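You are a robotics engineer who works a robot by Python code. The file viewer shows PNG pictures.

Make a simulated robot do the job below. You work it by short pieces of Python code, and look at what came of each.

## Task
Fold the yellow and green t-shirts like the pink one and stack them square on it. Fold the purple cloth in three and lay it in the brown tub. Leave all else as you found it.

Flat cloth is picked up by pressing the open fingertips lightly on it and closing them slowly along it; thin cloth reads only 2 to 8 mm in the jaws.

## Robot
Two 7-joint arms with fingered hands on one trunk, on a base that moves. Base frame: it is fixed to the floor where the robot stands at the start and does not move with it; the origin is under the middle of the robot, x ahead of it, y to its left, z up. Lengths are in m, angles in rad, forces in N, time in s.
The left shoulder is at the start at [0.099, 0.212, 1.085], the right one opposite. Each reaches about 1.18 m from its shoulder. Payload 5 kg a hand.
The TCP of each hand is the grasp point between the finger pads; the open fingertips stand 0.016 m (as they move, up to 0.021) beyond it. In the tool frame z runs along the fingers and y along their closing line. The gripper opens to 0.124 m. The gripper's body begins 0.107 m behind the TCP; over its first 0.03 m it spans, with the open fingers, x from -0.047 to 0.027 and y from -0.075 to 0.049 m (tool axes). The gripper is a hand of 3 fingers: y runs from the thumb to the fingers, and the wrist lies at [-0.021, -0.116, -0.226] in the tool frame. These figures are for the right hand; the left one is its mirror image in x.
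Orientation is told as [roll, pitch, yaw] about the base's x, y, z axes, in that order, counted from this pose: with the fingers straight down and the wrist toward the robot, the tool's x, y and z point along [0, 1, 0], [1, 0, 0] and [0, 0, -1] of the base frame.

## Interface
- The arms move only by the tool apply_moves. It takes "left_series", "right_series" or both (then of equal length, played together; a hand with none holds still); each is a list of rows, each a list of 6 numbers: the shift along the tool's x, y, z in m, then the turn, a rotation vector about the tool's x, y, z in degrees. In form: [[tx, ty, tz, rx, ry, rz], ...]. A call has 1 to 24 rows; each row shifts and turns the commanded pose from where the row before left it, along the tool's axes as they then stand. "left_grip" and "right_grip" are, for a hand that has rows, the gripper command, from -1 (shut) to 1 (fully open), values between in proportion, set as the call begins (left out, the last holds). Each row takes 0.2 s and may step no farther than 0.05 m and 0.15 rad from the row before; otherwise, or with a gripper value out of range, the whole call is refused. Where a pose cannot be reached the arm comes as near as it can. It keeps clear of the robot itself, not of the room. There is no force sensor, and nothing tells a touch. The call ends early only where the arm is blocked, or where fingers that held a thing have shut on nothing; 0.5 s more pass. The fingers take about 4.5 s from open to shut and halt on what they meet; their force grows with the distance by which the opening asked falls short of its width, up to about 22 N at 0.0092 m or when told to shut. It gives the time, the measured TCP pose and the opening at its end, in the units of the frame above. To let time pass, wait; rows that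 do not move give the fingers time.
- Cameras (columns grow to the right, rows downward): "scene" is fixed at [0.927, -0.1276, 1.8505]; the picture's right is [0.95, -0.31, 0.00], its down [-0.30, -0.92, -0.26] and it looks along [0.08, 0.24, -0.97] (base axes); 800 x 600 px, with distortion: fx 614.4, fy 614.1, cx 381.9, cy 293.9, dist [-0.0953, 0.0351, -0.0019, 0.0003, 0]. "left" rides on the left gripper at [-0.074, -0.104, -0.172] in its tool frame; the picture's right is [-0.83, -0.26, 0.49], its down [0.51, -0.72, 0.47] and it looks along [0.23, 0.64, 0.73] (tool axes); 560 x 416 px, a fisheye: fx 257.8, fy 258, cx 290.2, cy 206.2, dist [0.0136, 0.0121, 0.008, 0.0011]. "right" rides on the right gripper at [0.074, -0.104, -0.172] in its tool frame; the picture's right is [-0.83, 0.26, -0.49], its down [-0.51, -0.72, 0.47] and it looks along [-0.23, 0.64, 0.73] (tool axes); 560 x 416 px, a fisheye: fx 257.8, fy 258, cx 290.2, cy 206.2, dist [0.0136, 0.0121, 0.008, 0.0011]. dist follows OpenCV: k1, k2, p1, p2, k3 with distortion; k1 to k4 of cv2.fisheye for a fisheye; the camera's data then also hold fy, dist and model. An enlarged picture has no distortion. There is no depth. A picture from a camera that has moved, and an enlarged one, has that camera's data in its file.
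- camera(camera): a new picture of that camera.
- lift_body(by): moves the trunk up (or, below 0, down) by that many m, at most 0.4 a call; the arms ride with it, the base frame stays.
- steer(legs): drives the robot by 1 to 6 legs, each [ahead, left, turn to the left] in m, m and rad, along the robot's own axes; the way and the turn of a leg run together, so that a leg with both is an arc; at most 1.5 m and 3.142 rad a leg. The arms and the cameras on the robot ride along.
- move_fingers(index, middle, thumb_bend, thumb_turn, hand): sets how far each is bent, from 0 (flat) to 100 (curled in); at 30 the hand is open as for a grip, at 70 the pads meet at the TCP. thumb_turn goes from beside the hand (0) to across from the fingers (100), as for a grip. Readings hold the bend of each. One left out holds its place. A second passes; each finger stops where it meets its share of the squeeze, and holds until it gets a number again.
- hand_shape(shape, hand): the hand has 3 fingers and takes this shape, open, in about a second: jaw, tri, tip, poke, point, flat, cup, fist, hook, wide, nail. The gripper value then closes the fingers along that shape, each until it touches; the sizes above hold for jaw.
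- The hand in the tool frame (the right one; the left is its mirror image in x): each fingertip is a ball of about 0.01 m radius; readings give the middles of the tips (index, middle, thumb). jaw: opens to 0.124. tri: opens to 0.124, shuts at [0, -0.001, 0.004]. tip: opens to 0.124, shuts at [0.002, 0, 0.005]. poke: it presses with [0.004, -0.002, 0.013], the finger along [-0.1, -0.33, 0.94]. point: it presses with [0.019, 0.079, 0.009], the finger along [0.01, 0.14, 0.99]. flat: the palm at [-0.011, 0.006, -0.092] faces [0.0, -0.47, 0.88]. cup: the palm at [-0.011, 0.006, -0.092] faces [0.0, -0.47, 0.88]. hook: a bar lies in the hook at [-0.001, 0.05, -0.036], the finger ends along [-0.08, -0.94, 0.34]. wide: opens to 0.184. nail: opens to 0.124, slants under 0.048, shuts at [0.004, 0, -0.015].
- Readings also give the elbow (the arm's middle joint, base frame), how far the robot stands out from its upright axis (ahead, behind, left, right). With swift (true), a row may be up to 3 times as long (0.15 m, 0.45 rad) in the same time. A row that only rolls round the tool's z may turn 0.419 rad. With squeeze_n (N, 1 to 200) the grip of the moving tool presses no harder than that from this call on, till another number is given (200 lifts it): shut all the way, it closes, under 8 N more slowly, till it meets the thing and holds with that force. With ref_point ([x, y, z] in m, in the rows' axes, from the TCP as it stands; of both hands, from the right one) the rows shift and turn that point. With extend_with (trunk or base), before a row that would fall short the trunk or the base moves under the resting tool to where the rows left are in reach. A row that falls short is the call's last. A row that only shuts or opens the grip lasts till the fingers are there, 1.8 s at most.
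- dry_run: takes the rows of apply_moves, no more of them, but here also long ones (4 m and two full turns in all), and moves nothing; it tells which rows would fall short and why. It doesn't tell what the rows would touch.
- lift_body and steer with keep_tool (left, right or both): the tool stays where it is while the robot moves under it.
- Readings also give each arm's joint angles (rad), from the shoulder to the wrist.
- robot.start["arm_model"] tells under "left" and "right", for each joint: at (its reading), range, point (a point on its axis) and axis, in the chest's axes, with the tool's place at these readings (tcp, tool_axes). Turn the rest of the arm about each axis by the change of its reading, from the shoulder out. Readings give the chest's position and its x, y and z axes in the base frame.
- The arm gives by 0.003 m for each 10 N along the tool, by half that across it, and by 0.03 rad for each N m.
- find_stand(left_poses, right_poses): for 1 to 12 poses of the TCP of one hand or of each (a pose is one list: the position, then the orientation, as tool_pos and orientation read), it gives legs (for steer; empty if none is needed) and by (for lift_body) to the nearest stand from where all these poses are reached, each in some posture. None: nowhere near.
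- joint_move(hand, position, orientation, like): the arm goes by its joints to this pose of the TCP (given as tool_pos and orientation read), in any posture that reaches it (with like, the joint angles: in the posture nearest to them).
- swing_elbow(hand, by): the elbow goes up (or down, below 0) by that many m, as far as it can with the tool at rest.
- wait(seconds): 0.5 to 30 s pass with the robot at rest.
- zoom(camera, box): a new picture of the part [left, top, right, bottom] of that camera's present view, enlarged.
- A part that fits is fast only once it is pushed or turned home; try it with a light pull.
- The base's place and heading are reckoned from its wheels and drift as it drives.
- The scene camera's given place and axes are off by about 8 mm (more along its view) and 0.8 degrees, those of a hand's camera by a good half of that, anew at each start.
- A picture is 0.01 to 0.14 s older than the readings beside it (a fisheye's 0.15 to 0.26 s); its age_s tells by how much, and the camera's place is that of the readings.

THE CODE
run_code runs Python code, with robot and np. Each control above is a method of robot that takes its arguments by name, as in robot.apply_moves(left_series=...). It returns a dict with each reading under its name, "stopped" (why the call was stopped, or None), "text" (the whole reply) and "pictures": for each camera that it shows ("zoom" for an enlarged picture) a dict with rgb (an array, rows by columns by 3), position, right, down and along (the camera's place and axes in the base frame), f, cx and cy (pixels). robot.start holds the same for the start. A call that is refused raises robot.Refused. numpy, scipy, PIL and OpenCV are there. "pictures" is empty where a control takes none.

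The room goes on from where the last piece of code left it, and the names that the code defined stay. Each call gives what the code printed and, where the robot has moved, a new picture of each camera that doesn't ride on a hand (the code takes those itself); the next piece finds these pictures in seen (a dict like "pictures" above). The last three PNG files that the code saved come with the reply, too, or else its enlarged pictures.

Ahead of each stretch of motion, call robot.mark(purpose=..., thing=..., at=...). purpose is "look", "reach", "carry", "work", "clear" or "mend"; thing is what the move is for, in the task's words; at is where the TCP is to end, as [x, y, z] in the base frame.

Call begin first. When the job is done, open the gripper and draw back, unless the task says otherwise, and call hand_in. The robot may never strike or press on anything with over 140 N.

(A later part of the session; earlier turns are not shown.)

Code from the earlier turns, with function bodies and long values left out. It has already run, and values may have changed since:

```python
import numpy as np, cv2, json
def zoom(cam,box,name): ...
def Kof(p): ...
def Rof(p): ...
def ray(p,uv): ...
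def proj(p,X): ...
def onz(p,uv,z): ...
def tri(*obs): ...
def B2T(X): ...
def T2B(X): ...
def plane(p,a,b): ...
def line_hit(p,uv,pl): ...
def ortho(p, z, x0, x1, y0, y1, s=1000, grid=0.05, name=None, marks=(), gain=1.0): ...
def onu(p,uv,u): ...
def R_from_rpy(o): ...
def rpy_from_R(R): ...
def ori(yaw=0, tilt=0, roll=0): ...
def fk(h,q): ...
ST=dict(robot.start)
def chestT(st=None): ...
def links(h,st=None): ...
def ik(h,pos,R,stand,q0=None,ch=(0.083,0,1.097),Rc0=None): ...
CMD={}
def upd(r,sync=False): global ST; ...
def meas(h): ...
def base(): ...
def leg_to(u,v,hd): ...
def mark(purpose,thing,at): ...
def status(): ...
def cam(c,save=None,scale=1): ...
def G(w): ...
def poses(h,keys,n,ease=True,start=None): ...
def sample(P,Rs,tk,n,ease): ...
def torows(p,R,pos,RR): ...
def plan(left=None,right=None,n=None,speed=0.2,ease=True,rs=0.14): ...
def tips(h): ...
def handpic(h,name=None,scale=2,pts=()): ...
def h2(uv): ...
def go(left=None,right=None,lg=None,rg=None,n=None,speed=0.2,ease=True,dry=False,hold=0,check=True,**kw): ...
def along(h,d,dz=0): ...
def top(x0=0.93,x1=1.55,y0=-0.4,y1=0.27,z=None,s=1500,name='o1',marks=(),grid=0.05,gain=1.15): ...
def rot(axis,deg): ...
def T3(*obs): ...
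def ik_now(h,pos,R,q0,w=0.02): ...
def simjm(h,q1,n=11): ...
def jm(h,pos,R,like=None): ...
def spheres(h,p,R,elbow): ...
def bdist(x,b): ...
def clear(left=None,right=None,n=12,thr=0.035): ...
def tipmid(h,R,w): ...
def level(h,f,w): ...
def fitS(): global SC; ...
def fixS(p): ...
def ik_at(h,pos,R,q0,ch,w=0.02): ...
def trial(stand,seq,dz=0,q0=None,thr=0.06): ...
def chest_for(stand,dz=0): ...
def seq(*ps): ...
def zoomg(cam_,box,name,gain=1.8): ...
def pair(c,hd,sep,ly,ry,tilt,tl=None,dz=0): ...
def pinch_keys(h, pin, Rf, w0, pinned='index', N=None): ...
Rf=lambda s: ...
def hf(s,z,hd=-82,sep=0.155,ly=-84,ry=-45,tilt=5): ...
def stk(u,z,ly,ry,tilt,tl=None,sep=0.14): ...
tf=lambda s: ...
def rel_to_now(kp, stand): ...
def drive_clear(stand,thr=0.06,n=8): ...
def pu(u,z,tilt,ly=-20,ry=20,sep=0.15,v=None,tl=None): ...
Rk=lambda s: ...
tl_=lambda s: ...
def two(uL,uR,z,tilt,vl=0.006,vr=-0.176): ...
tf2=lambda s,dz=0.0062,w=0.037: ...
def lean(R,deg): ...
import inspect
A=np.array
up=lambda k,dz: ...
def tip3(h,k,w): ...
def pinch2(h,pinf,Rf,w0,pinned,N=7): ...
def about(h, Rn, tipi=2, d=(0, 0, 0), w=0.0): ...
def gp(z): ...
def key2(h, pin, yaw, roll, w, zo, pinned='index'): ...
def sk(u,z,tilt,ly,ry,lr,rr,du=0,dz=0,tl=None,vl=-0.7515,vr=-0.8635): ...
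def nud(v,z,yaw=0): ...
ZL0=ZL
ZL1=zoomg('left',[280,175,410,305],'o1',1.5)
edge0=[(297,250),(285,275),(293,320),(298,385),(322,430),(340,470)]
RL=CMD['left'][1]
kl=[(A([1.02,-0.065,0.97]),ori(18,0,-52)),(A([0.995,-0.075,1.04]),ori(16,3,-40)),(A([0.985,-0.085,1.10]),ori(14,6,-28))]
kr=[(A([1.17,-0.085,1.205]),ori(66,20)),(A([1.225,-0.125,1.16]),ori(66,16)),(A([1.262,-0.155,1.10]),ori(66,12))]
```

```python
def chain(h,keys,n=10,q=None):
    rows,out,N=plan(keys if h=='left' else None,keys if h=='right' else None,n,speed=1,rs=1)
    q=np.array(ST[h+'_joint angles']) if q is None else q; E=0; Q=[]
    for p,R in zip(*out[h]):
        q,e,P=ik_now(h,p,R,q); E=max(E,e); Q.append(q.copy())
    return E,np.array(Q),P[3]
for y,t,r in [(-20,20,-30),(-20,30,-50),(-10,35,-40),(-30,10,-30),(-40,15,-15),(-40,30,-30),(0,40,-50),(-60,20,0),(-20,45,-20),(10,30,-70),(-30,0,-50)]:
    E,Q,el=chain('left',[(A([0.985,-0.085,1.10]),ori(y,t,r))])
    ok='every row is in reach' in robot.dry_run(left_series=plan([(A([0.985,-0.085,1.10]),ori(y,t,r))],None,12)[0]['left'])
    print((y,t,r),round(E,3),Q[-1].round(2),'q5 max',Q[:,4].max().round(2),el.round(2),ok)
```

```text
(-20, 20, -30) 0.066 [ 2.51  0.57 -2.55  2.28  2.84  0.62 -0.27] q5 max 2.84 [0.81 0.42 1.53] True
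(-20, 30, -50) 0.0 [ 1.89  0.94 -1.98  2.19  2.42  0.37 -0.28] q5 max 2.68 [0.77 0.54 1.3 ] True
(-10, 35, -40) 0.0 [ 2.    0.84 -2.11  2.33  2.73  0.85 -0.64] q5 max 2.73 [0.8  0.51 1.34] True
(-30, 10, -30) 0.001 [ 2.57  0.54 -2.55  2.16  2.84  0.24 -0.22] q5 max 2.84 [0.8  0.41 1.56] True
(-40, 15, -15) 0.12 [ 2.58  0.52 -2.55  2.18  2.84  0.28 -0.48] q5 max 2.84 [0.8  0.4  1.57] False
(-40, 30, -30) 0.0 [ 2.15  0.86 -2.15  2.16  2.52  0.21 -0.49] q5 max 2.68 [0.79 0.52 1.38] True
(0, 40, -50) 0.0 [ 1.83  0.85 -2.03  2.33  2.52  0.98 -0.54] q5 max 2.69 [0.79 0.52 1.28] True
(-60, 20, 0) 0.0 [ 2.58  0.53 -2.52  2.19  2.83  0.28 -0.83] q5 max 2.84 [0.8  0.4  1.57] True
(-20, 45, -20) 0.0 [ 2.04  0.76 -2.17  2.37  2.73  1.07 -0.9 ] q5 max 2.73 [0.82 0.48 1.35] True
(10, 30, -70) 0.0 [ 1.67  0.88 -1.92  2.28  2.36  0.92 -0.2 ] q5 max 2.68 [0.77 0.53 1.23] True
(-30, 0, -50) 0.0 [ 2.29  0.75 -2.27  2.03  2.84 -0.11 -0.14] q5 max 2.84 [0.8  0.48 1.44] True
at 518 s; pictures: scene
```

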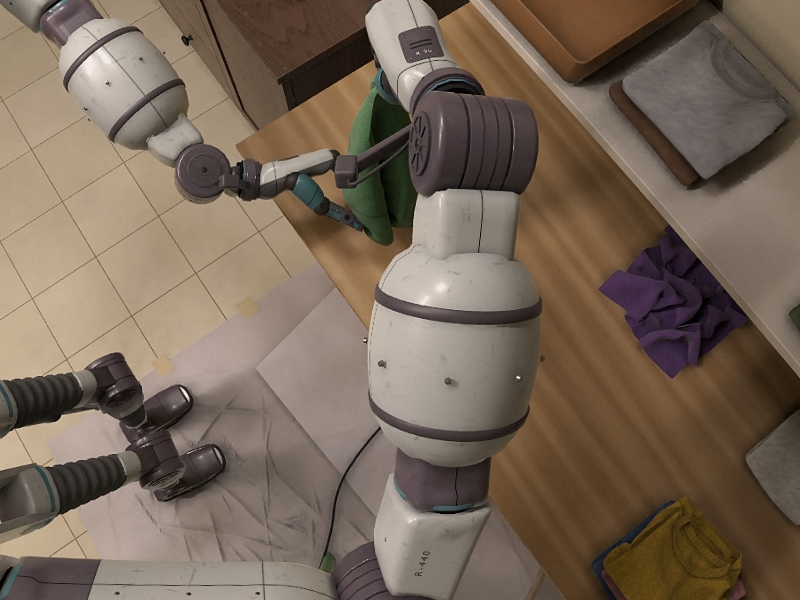

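```python
kl=[(A([1.02,-0.065,0.97]),ori(12,12,-62)),(A([0.995,-0.075,1.04]),ori(6,24,-60)),(A([0.985,-0.085,1.10]),ori(0,33,-58))]
clear(kl,kr,n=10,thr=0.05)
if go(kl,kr,n=11,dry=True):
    go(kl,kr,n=11); status(); pl=handpic('left'); pr=handpic('right')
```

```text
left end q [ 1.8   0.9  -1.99  2.29  2.48  0.81 -0.36] elbow [0.78 0.53 1.27]
right end q [ 1.54  0.53 -0.92  1.19  1.65 -1.19 -0.74] elbow [ 0.82 -0.47  1.19]
clear N 10 {('right', 'knuckle', 'tub'): (0.049, 9)}
N 11 ['every row is in reach']
t 520.6 base [ 0.384 -0.017 -2.865] chest [ 0.4105 -0.0171  1.3263]
left tcp [ 0.9847 -0.0841  1.0995] err [-0.0003  0.0009 -0.0005] rot err [-0.001 -0.002 -0.002] w 0.0 elbow [0.78 0.53 1.27] q [ 1.79  0.9  -1.98  2.29  2.47  0.81 -0.36] bend [69.0, 71.0, 70.0, 100.0]
right tcp [ 1.262  -0.1546  1.1004] err [0.     0.0004 0.0004] rot err [0.004 0.    0.002] w 0.0 elbow [ 0.82 -0.46  1.19] q [ 1.53  0.52 -0.91  1.19  1.65 -1.2  -0.74] bend [69.0, 71.0, 70.0, 100.0]
at 521 s; pictures: scene, left.png, right.png
```

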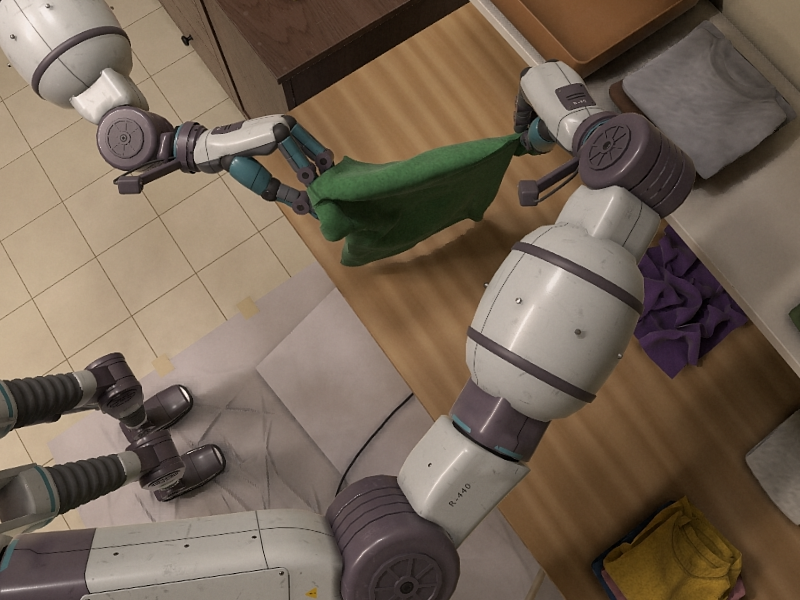

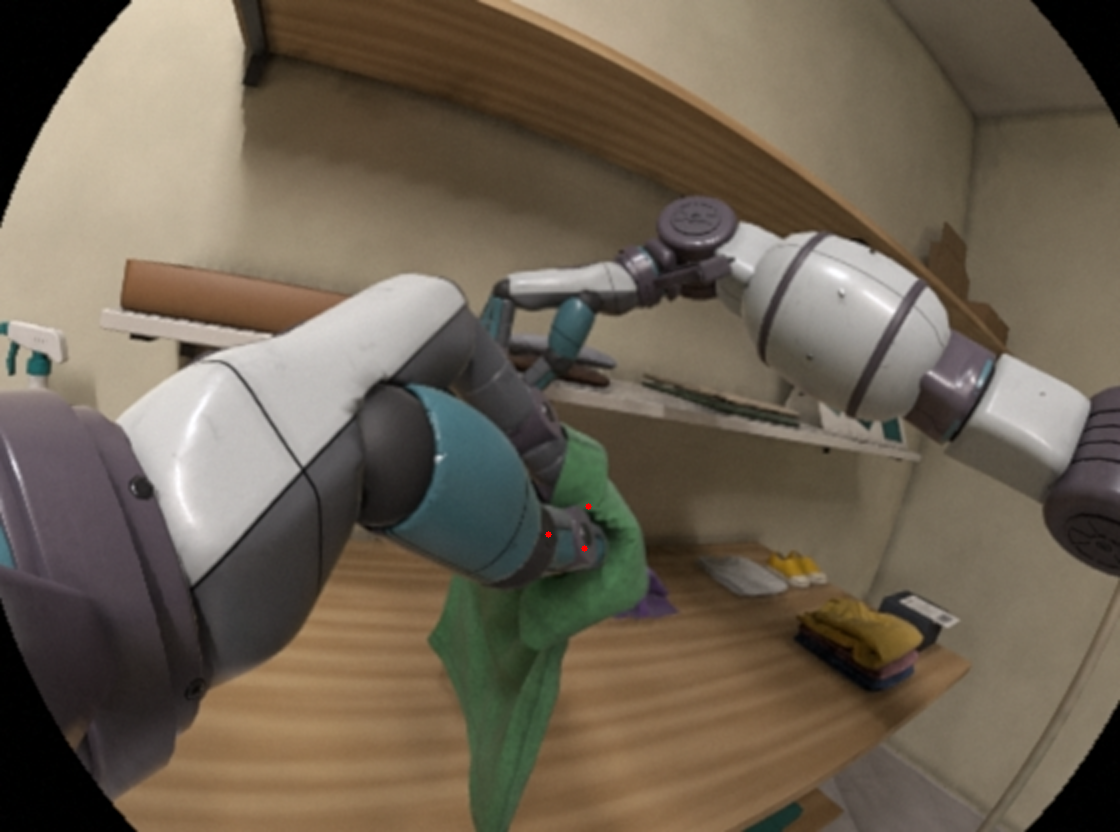

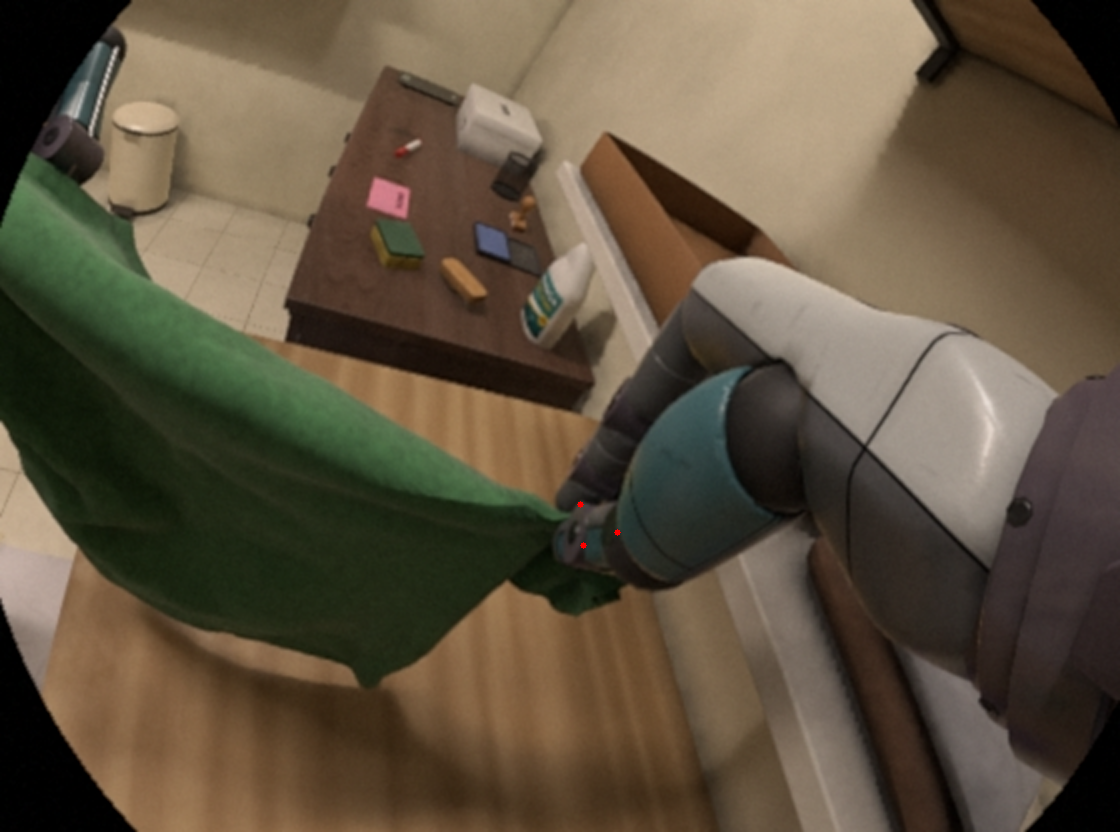

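```python
kl=[(A([1.0,-0.02,1.035]),ori(4,26,-58)),(A([1.005,0.075,0.935]),ori(8,18,-56)),(A([1.005,0.175,0.845]),ori(12,10,-52))]
kr=[(A([1.268,-0.10,1.02]),ori(64,16)),(A([1.272,0.0,0.925]),ori(60,20)),(A([1.275,0.10,0.835]),ori(56,24))]
clear(kl,kr,n=12,thr=0.05)
if go(kl,kr,n=13,dry=True):
    go(kl,kr,n=13); status(); top(0.92,1.4,-0.3,0.27,gain=1.5); pl=handpic('left'); pr=handpic('right')
```

```text
left end q [ 1.54  1.19 -2.06  1.99  2.21  0.54  0.08] elbow [0.65 0.62 1.23]
right end q [ 1.23  0.17 -0.99  0.99  1.43 -0.59 -0.75] elbow [ 0.8  -0.3   1.04]
clear N 12 {('right', 'knuckle', 'tub'): (0.038, 3), ('right', 'knuckle', 'shelf'): (0.031, 3), ('right', 'palm', 'shelf'): (0.044, 3)}
N 13 ['every row is in reach']
t 527.0 base [ 0.384 -0.017 -2.865] chest [ 0.4102 -0.0164  1.3261]
left tcp [1.0052 0.1758 0.8447] err [ 0.0002  0.0008 -0.0003] rot err [-0.    -0.002 -0.005] w 0.0 elbow [0.65 0.62 1.23] q [ 1.55  1.19 -2.08  1.99  2.2   0.54  0.09] bend [69.0, 71.0, 70.0, 100.0]
right tcp [1.2758 0.1003 0.8359] err [0.0008 0.0003 0.0009] rot err [-0.001 -0.002 -0.   ] w 0.0 elbow [ 0.8  -0.3   1.04] q [ 1.23  0.17 -0.99  0.99  1.43 -0.59 -0.75] bend [69.0, 71.0, 70.0, 100.0]
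at 528 s; pictures: scene, o1.png, left.png, right.png
```

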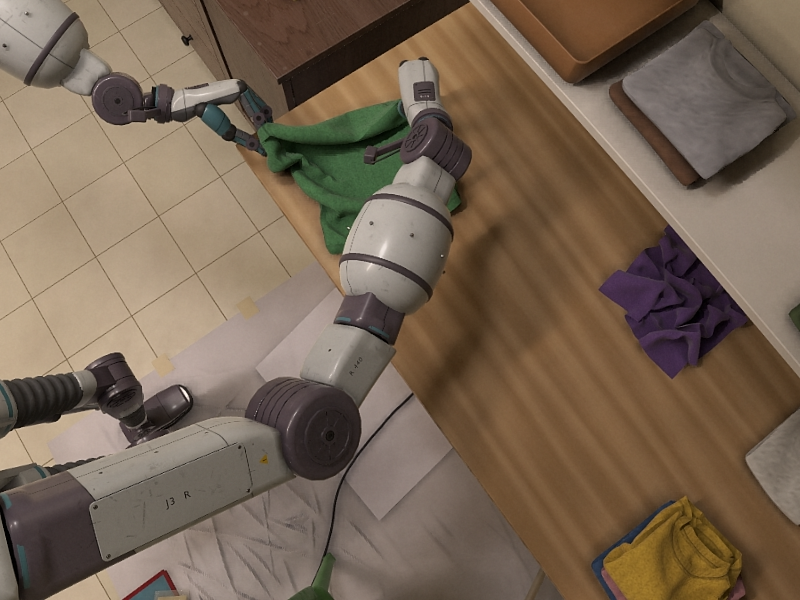

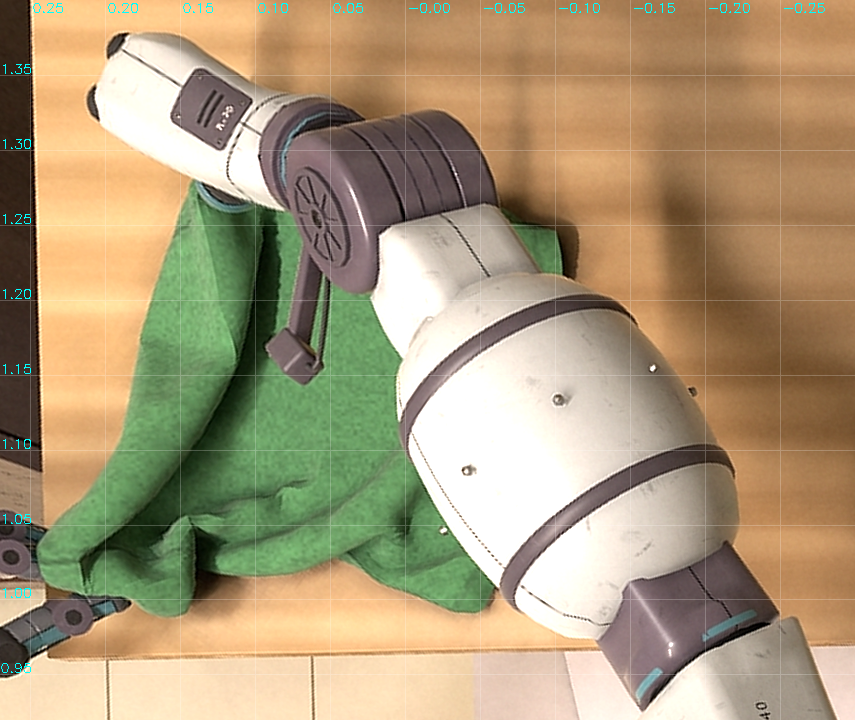

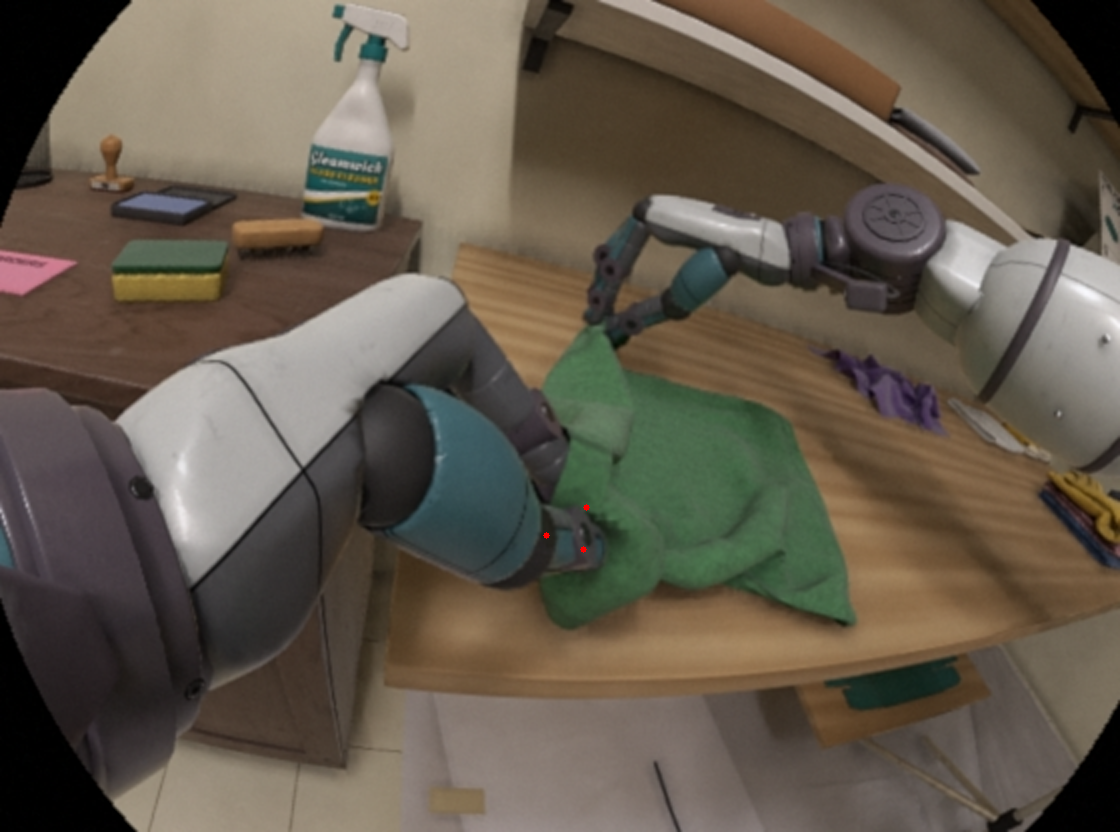

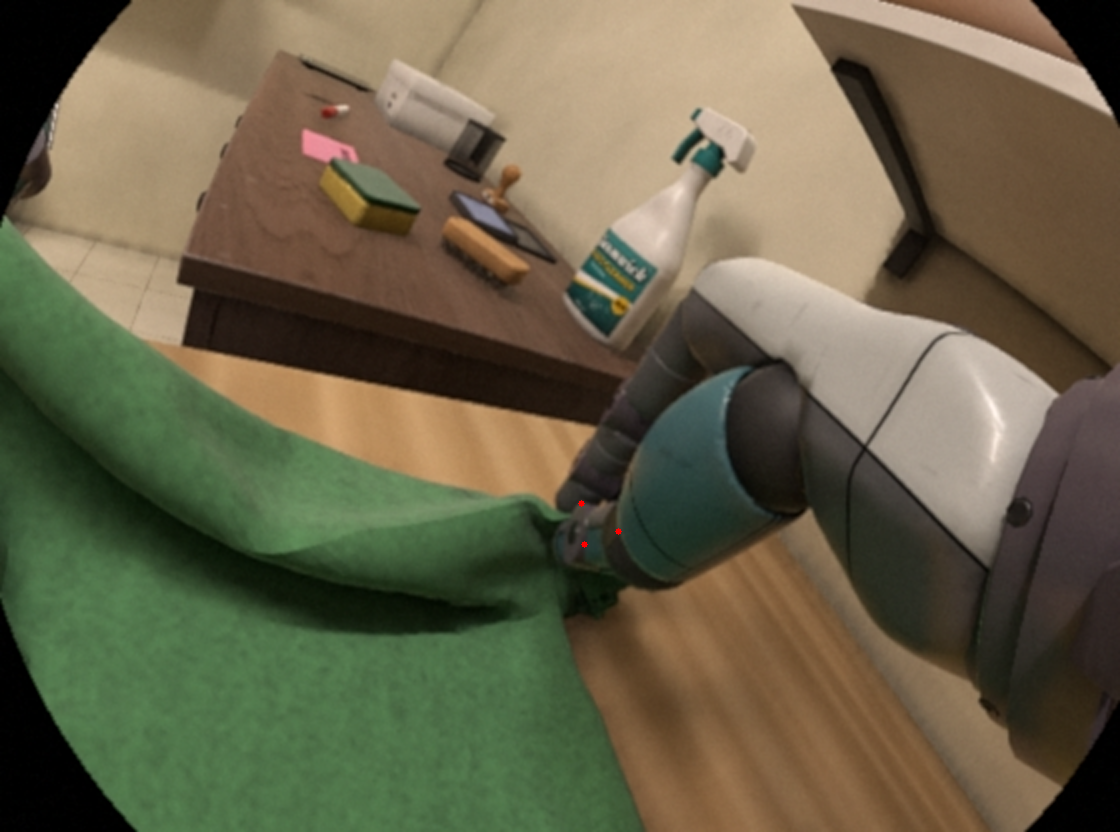

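```python
pL,RL=CMD['left']; pR,RR=CMD['right']
mark('clear','green t-shirt: sleeves',tuple(pR+A([0,0,0.06])))
go([(pL+A([0,0,-0.008]),RL)],[(pR+A([0,0,-0.004]),RR)],lg=G(0.036),rg=G(0.036),n=2,hold=4)
kl=[(pL-RL[:,2]*0.05+A([0,0,0.005]),RL),(A([1.06,0.20,0.93]),ori(-20,14,-35)),(A([1.14,0.12,0.93]),ori(-50,12,-10)),(A([1.21,-0.02,0.88]),ori(-62,4,0))]
kr=[(pR+A([0,0,0.05]),RR),(A([1.22,0.0,0.92]),ori(56,16)),(A([1.12,-0.11,0.92]),ori(58,10)),(A([1.02,-0.11,0.88]),ori(62,4))]
clear(kl,kr,n=18,thr=0.05); go(kl,kr,n=18,dry=True)
pl=handpic('left'); pr=handpic('right')
```

```text
left end q [ 1.66  0.57 -1.66  1.34  1.68 -0.63 -0.39] elbow [0.86 0.4  1.22]
right end q [ 1.14  0.79 -1.08  1.88  1.22 -0.93 -0.24] elbow [ 0.68 -0.56  1.09]
clear N 19 {}
N 19 ['every row is in reach']
at 530 s; pictures: scene, left.png, right.png
```

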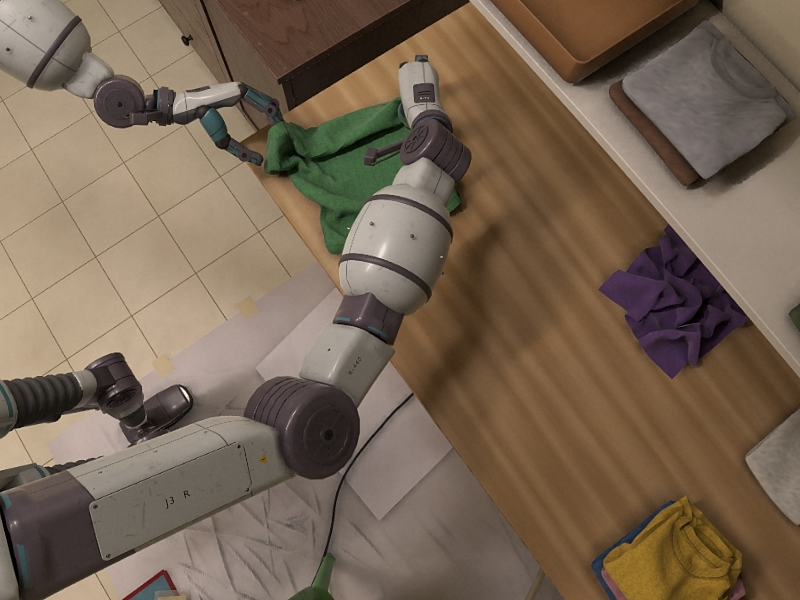

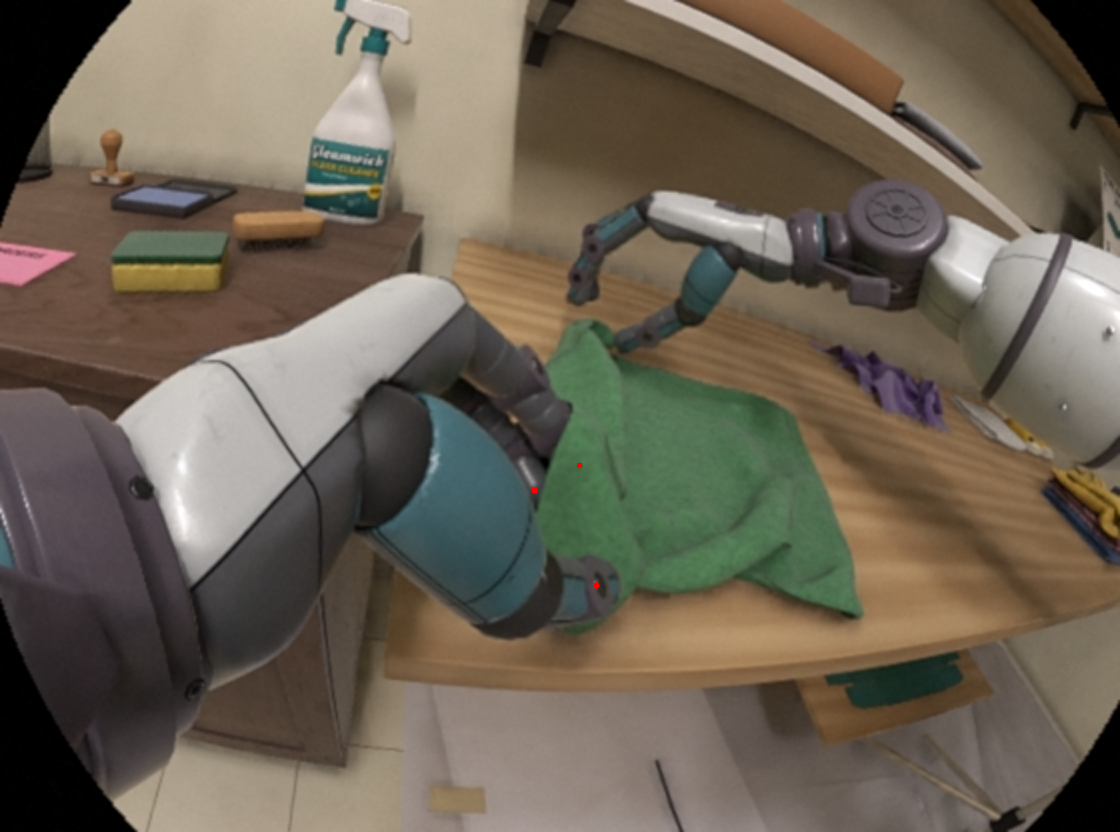

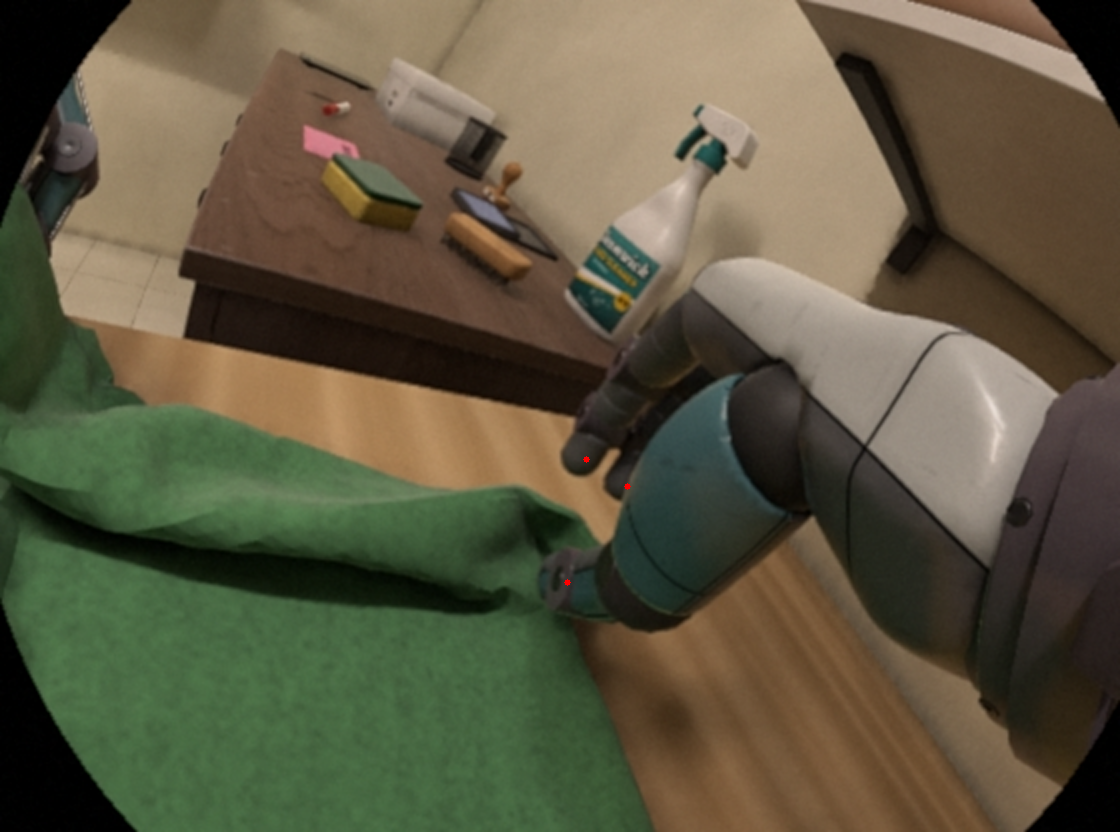

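```python
kl=[(pL-RL[:,2]*0.04+A([0,0.02,-0.005]),RL),(A([1.04,0.235,0.92]),ori(-12,14,-40)),(A([1.13,0.13,0.94]),ori(-50,12,-10)),(A([1.22,-0.03,0.88]),ori(-62,4,0))]
clear(kl,kr,n=18,thr=0.05)
mark('reach','green t-shirt: hem corners',tuple(kl[-1][0]))
go(kl,kr,n=19); status(); top(0.92,1.4,-0.3,0.27,gain=1.5); pl=handpic('left'); pr=handpic('right')
```

```text
left end q [ 2.11  0.29 -2.55  1.3   0.12  0.27  1.77] elbow [0.9  0.29 1.39]
right end q [ 1.14  0.79 -1.08  1.88  1.22 -0.94 -0.24] elbow [ 0.68 -0.56  1.09]
clear N 20 {}
t 535.3 base [ 0.384 -0.017 -2.865] chest [ 0.4099 -0.0171  1.3264]
left tcp [ 1.2196 -0.0297  0.88  ] err [-0.0004  0.0003  0.    ] rot err [-0.004  0.    -0.003] w 0.0363 elbow [0.9  0.29 1.39] q [ 2.11  0.28 -2.56  1.3   0.18  0.28  1.71] bend [59.0, 59.0, 58.0, 100.0]
right tcp [ 1.0205 -0.1097  0.8811] err [0.0005 0.0003 0.0011] rot err [-0.002  0.001 -0.   ] w 0.0341 elbow [ 0.68 -0.56  1.09] q [ 1.15  0.79 -1.09  1.88  1.22 -0.93 -0.23] bend [58.0, 58.0, 59.0, 100.0]
at 535 s; pictures: scene, o1.png, left.png, right.png
```

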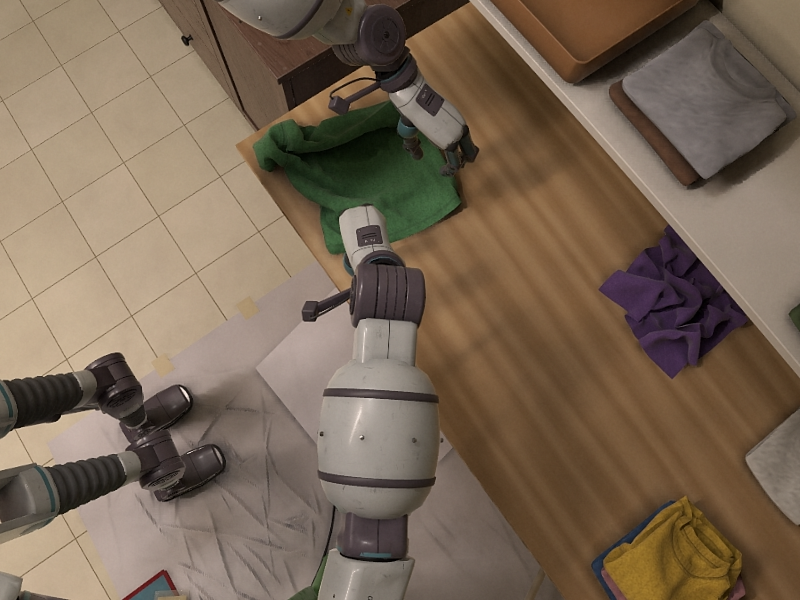

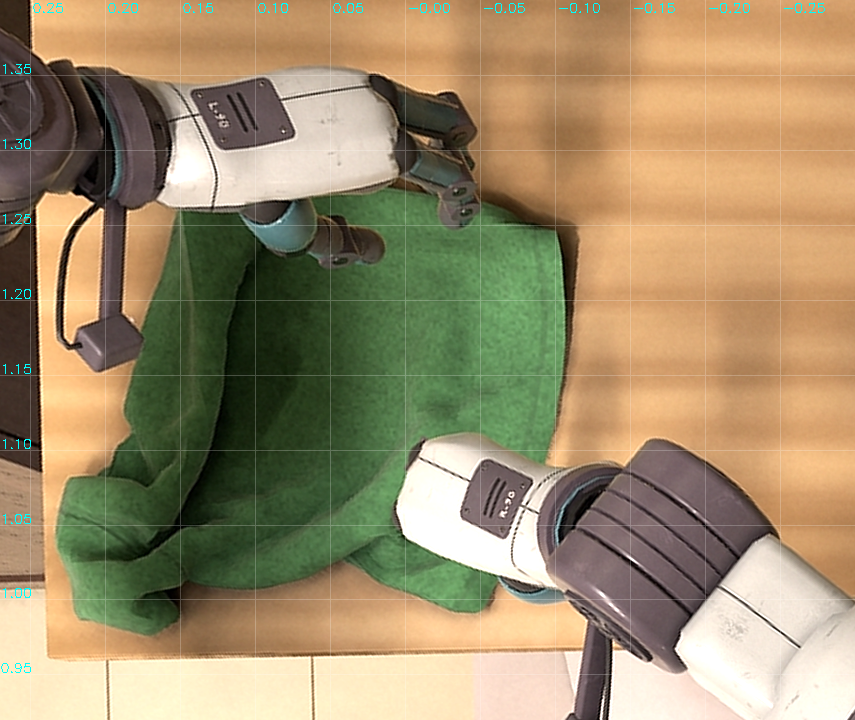

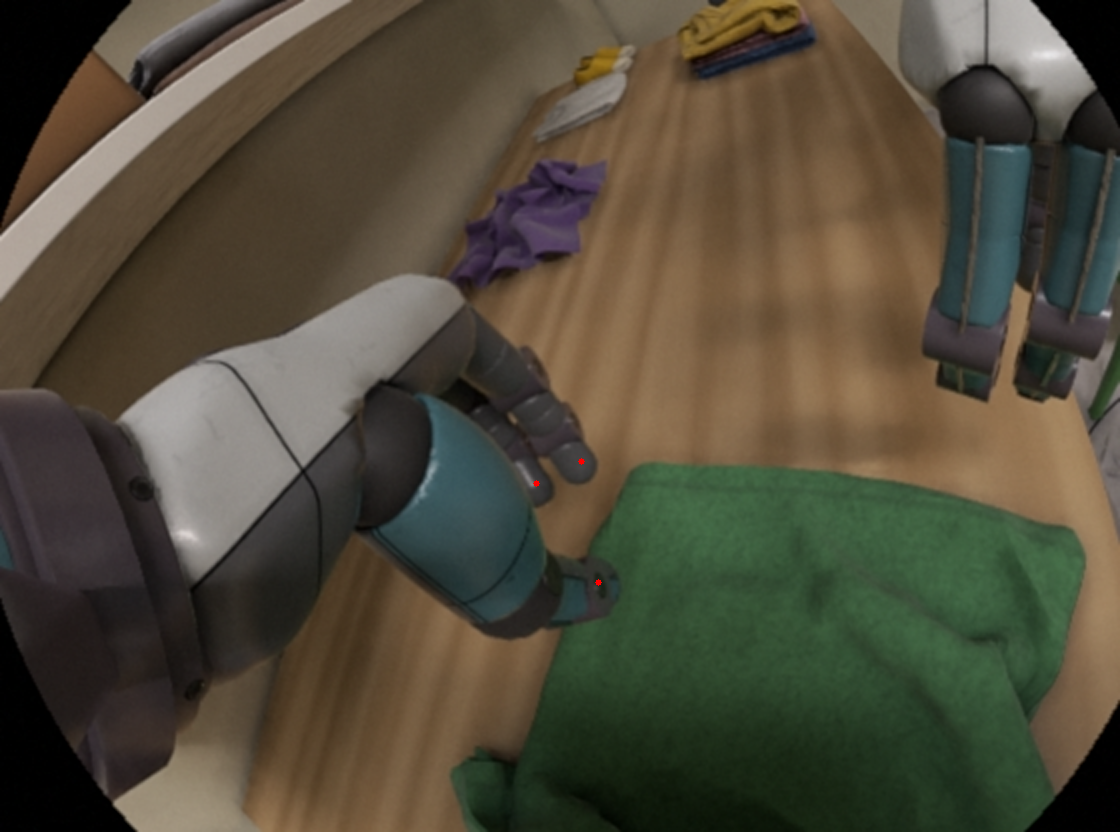

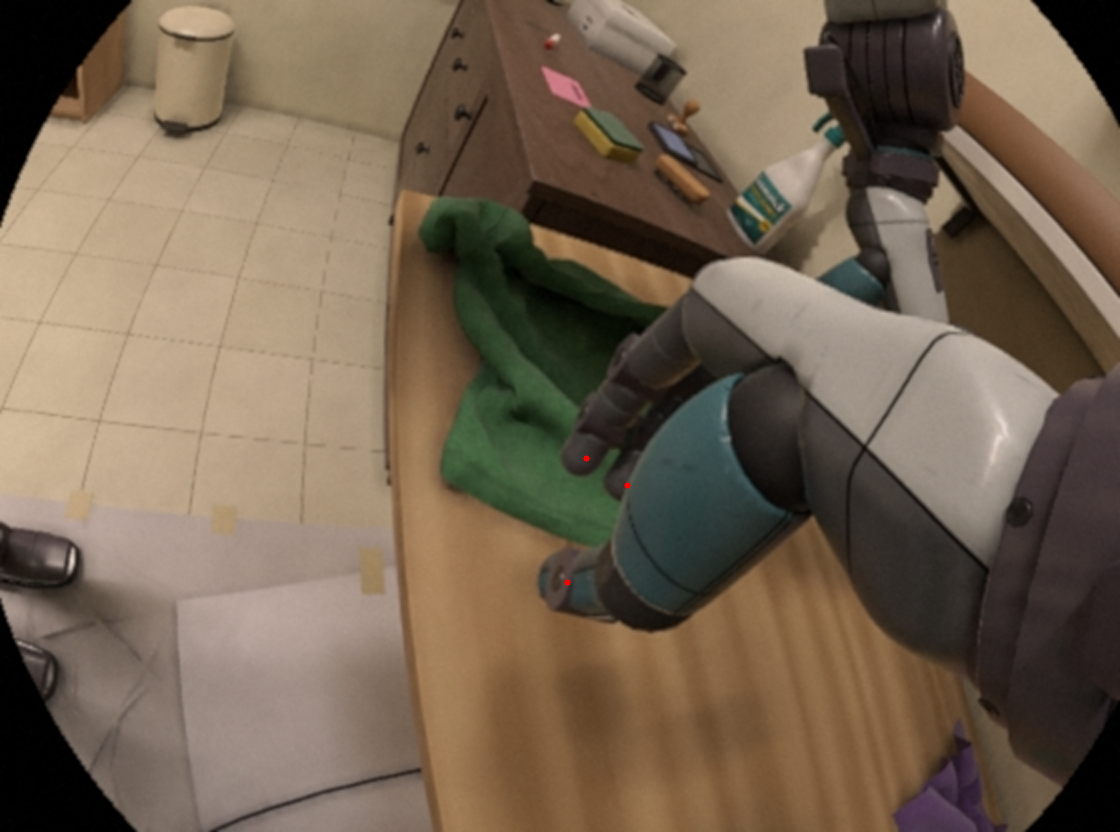

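```python
ZSa=zoomg('scene',[430,170,490,225],'o1',2.0); ZR=zoomg('right',[200,180,290,270],'o2',1.8); ZL=zoomg('left',[285,215,365,295],'o3',2.2)
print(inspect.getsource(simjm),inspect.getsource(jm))
```

```text
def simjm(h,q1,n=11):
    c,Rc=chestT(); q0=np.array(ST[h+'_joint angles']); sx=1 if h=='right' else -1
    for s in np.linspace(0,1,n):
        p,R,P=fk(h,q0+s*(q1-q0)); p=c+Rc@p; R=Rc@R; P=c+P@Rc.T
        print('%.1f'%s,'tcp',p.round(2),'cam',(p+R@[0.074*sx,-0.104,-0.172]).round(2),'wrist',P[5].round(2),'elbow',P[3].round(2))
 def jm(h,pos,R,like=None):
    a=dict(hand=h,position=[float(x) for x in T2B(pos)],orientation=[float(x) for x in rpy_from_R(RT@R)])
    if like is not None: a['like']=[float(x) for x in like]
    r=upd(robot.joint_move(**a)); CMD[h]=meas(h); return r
at 535 s; pictures: o1.png, o2.png, o3.png
```

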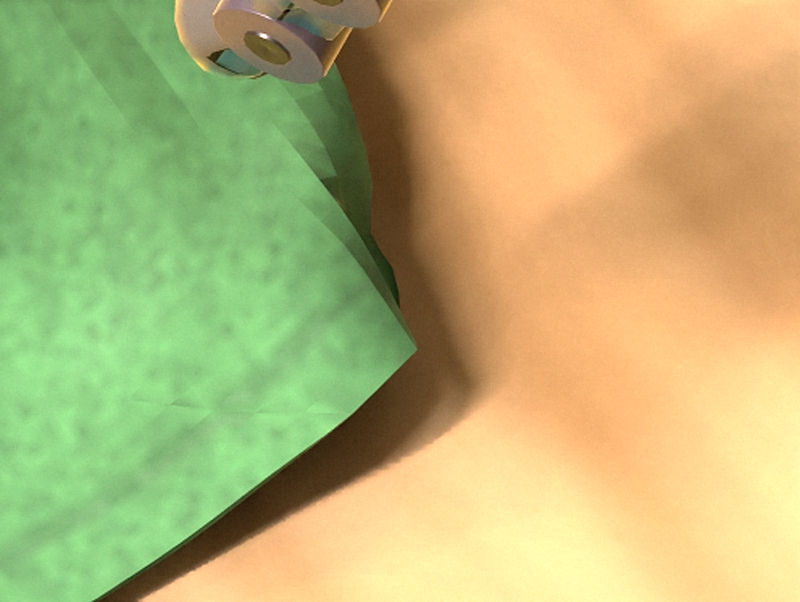

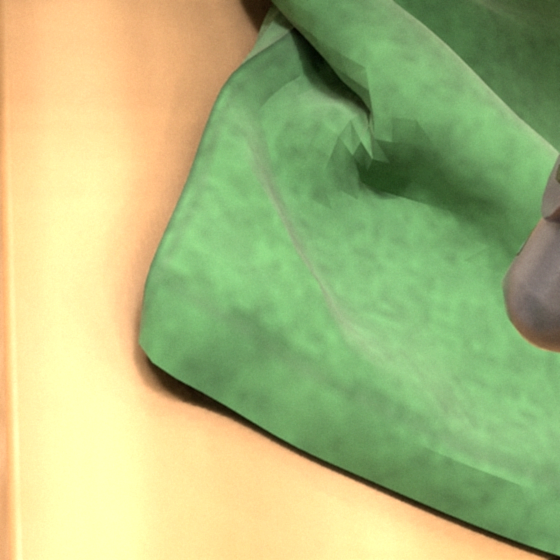

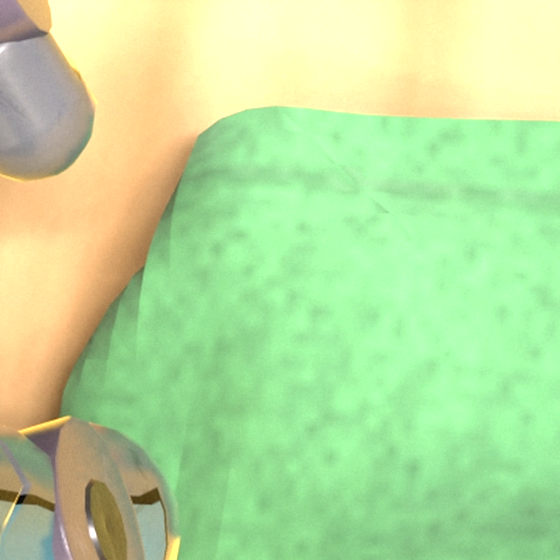

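```python
ortho(ZR,0.781,0.95,1.09,-0.11,0.03,s=5000,name='o1',grid=0.01,gain=1.6); ortho(pl,0.783,1.14,1.32,-0.16,0.02,s=4000,name='o2',grid=0.02,gain=1.6)
q1,e,P=ik_now('left',A([1.21,-0.05,0.88]),ori(-62,4),np.array([1.66,0.57,-1.66,1.34,1.68,-0.63,-0.39])); print(q1,e); simjm('left',q1)
```

```text
[ 1.6608  0.5232 -1.6732  1.3227  1.6538 -0.6175 -0.3441] 3.4838033258357745e-05
0.0 tcp [ 1.22 -0.03  0.88] cam [1.1  0.04 1.04] wrist [1.18 0.1  1.1 ] elbow [0.9  0.29 1.39]
0.1 tcp [ 1.23 -0.06  0.88] cam [1.1  0.02 1.03] wrist [1.17 0.08 1.09] elbow [0.91 0.29 1.37]
0.2 tcp [ 1.25 -0.08  0.89] cam [1.1  0.   1.02] wrist [1.17 0.07 1.08] elbow [0.91 0.3  1.35]
0.3 tcp [ 1.26 -0.08  0.89] cam [ 1.1  -0.01  1.02] wrist [1.16 0.06 1.08] elbow [0.9  0.31 1.33]
0.4 tcp [ 1.27 -0.08  0.89] cam [ 1.11 -0.02  1.02] wrist [1.16 0.05 1.08] elbow [0.9  0.32 1.31]
0.5 tcp [ 1.27 -0.08  0.89] cam [ 1.11 -0.03  1.01] wrist [1.16 0.05 1.08] elbow [0.9  0.33 1.3 ]
0.6 tcp [ 1.27 -0.07  0.89] cam [ 1.11 -0.03  1.02] wrist [1.16 0.05 1.08] elbow [0.89 0.34 1.28]
0.7 tcp [ 1.26 -0.06  0.88] cam [ 1.11 -0.02  1.02] wrist [1.16 0.05 1.08] elbow [0.89 0.35 1.26]
0.8 tcp [ 1.25 -0.06  0.88] cam [ 1.1  -0.01  1.03] wrist [1.16 0.05 1.09] elbow [0.88 0.36 1.25]
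0.9 tcp [ 1.23 -0.05  0.88] cam [1.1  0.   1.03] wrist [1.16 0.06 1.09] elbow [0.88 0.37 1.23]
1.0 tcp [ 1.21 -0.05  0.88] cam [1.09 0.02 1.04] wrist [1.17 0.08 1.1 ] elbow [0.87 0.38 1.22]
at 535 s; pictures: o1.png, o2.png
```

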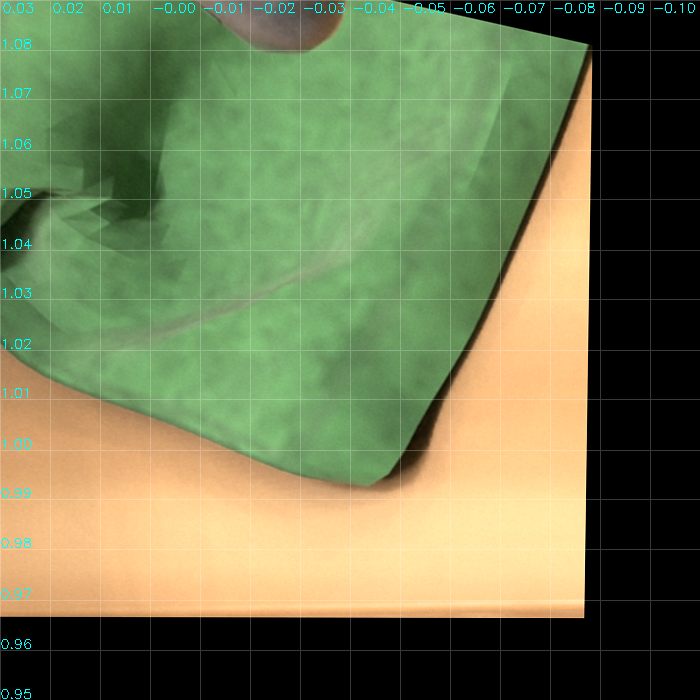

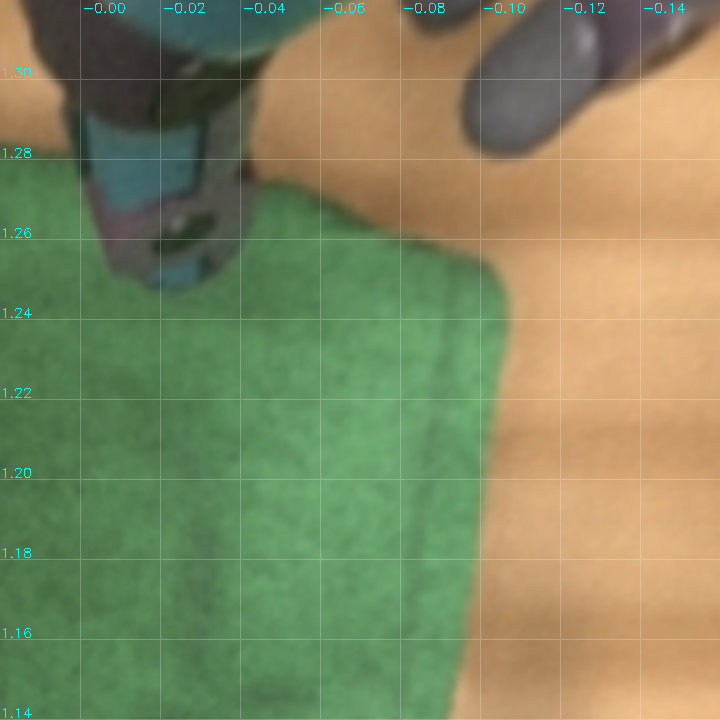

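```python
W=np.linspace(0.036,0,8)
KR=[key2('right',(1.012,-0.018,0.7925),50,0,w,0.7885 if i<6 else 0.789)[0] for i,w in enumerate(W)]
for k,w in((KR[0],0.036),(KR[-1],0)): print(tip3('right',k,w).tolist())
clear(None,[up(KR[0],0.03),KR[0],KR[-1]],n=8,thr=0.05)
mark('reach','green t-shirt: hem corners',tuple(KR[0][0]))
go(None,[up(KR[0],0.03),KR[0]],n=7,rg=G(0.037)); status(); print(tips('right'))
ZR=zoomg('right',[220,190,340,310],'o2',1.8)
```

```text
[[1.012, -0.018, 0.7925], [1.0312, -0.0341, 0.7923], [0.983, -0.0666, 0.7885]]
[[1.012, -0.018, 0.7925], [1.0312, -0.034, 0.7923], [1.0062, -0.0389, 0.789]]
left end q [ 2.11  0.29 -2.55  1.3   0.14  0.28  1.75] elbow [0.9  0.29 1.39]
right end q [ 0.93  0.68 -1.08  1.87  0.75 -0.7   0.12] elbow [ 0.64 -0.52  1.01]
clear N 8 {}
t 537.1 base [ 0.384 -0.017 -2.865] chest [ 0.4093 -0.0171  1.3261]
left tcp [ 1.2192 -0.0299  0.8804] err [-0.0008  0.0001  0.0004] rot err [-0.004  0.    -0.003] w 0.0363 elbow [0.9  0.29 1.39] q [ 2.11  0.28 -2.56  1.3   0.18  0.28  1.71] bend [59.0, 59.0, 58.0, 100.0]
right tcp [ 1.0012 -0.0449  0.7977] err [0.0005 0.0006 0.003 ] rot err [-0.     0.003  0.003] w 0.0352 elbow [ 0.66 -0.52  1.02] q [ 1.    0.68 -1.13  1.88  0.79 -0.86  0.15] bend [58.0, 58.0, 59.0, 100.0]
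[[ 1.0132 -0.0177  0.7961]
 [ 1.0325 -0.0335  0.7949]
 [ 0.9838 -0.0676  0.7921]]
at 537 s; pictures: scene, o2.png
```

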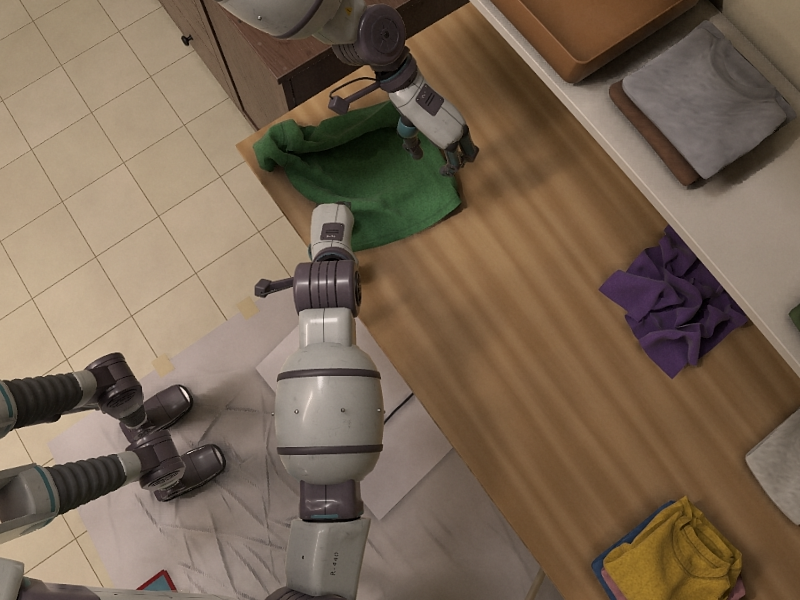

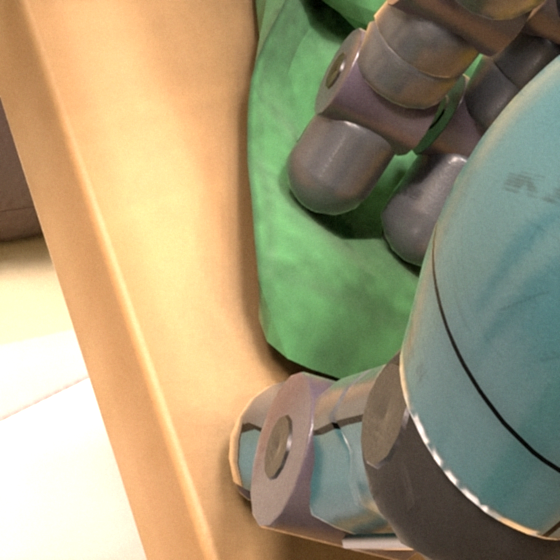

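```python
KR=[key2('right',(1.012,-0.018,0.7908),50,0,w,0.789)[0] for i,w in enumerate(W)]
go(None,KR[1:],rg=-1,n=7,ease=False,hold=3)
pR,RR=CMD['right']
mark('work','green t-shirt: draw the hem straight',(0.945,-0.085,0.835))
go(None,[(pR+A([-0.008,-0.008,0.022]),ori(52,6)),(A([0.942,-0.08,0.835]),ori(58,6))],n=7); status()
pr=handpic('right'); ZSa=zoomg('scene',[330,150,490,270],'o1',2.0)
```

```text
t 541.7 base [ 0.384 -0.017 -2.865] chest [ 0.41   -0.0171  1.3262]
left tcp [ 1.2197 -0.0299  0.8801] err [-0.0003  0.0001  0.0001] rot err [-0.004  0.    -0.003] w 0.0363 elbow [0.9  0.29 1.39] q [ 2.11  0.28 -2.56  1.3   0.18  0.28  1.71] bend [59.0, 59.0, 58.0, 100.0]
right tcp [ 0.9417 -0.0799  0.8347] err [-0.0003  0.0001 -0.0003] rot err [ 0.002 -0.003 -0.003] w 0.0 elbow [ 0.63 -0.57  1.06] q [ 1.01  0.83 -1.14  2.05  0.93 -0.83  0.03] bend [69.0, 71.0, 70.0, 100.0]
at 542 s; pictures: scene, right.png, o1.png
```

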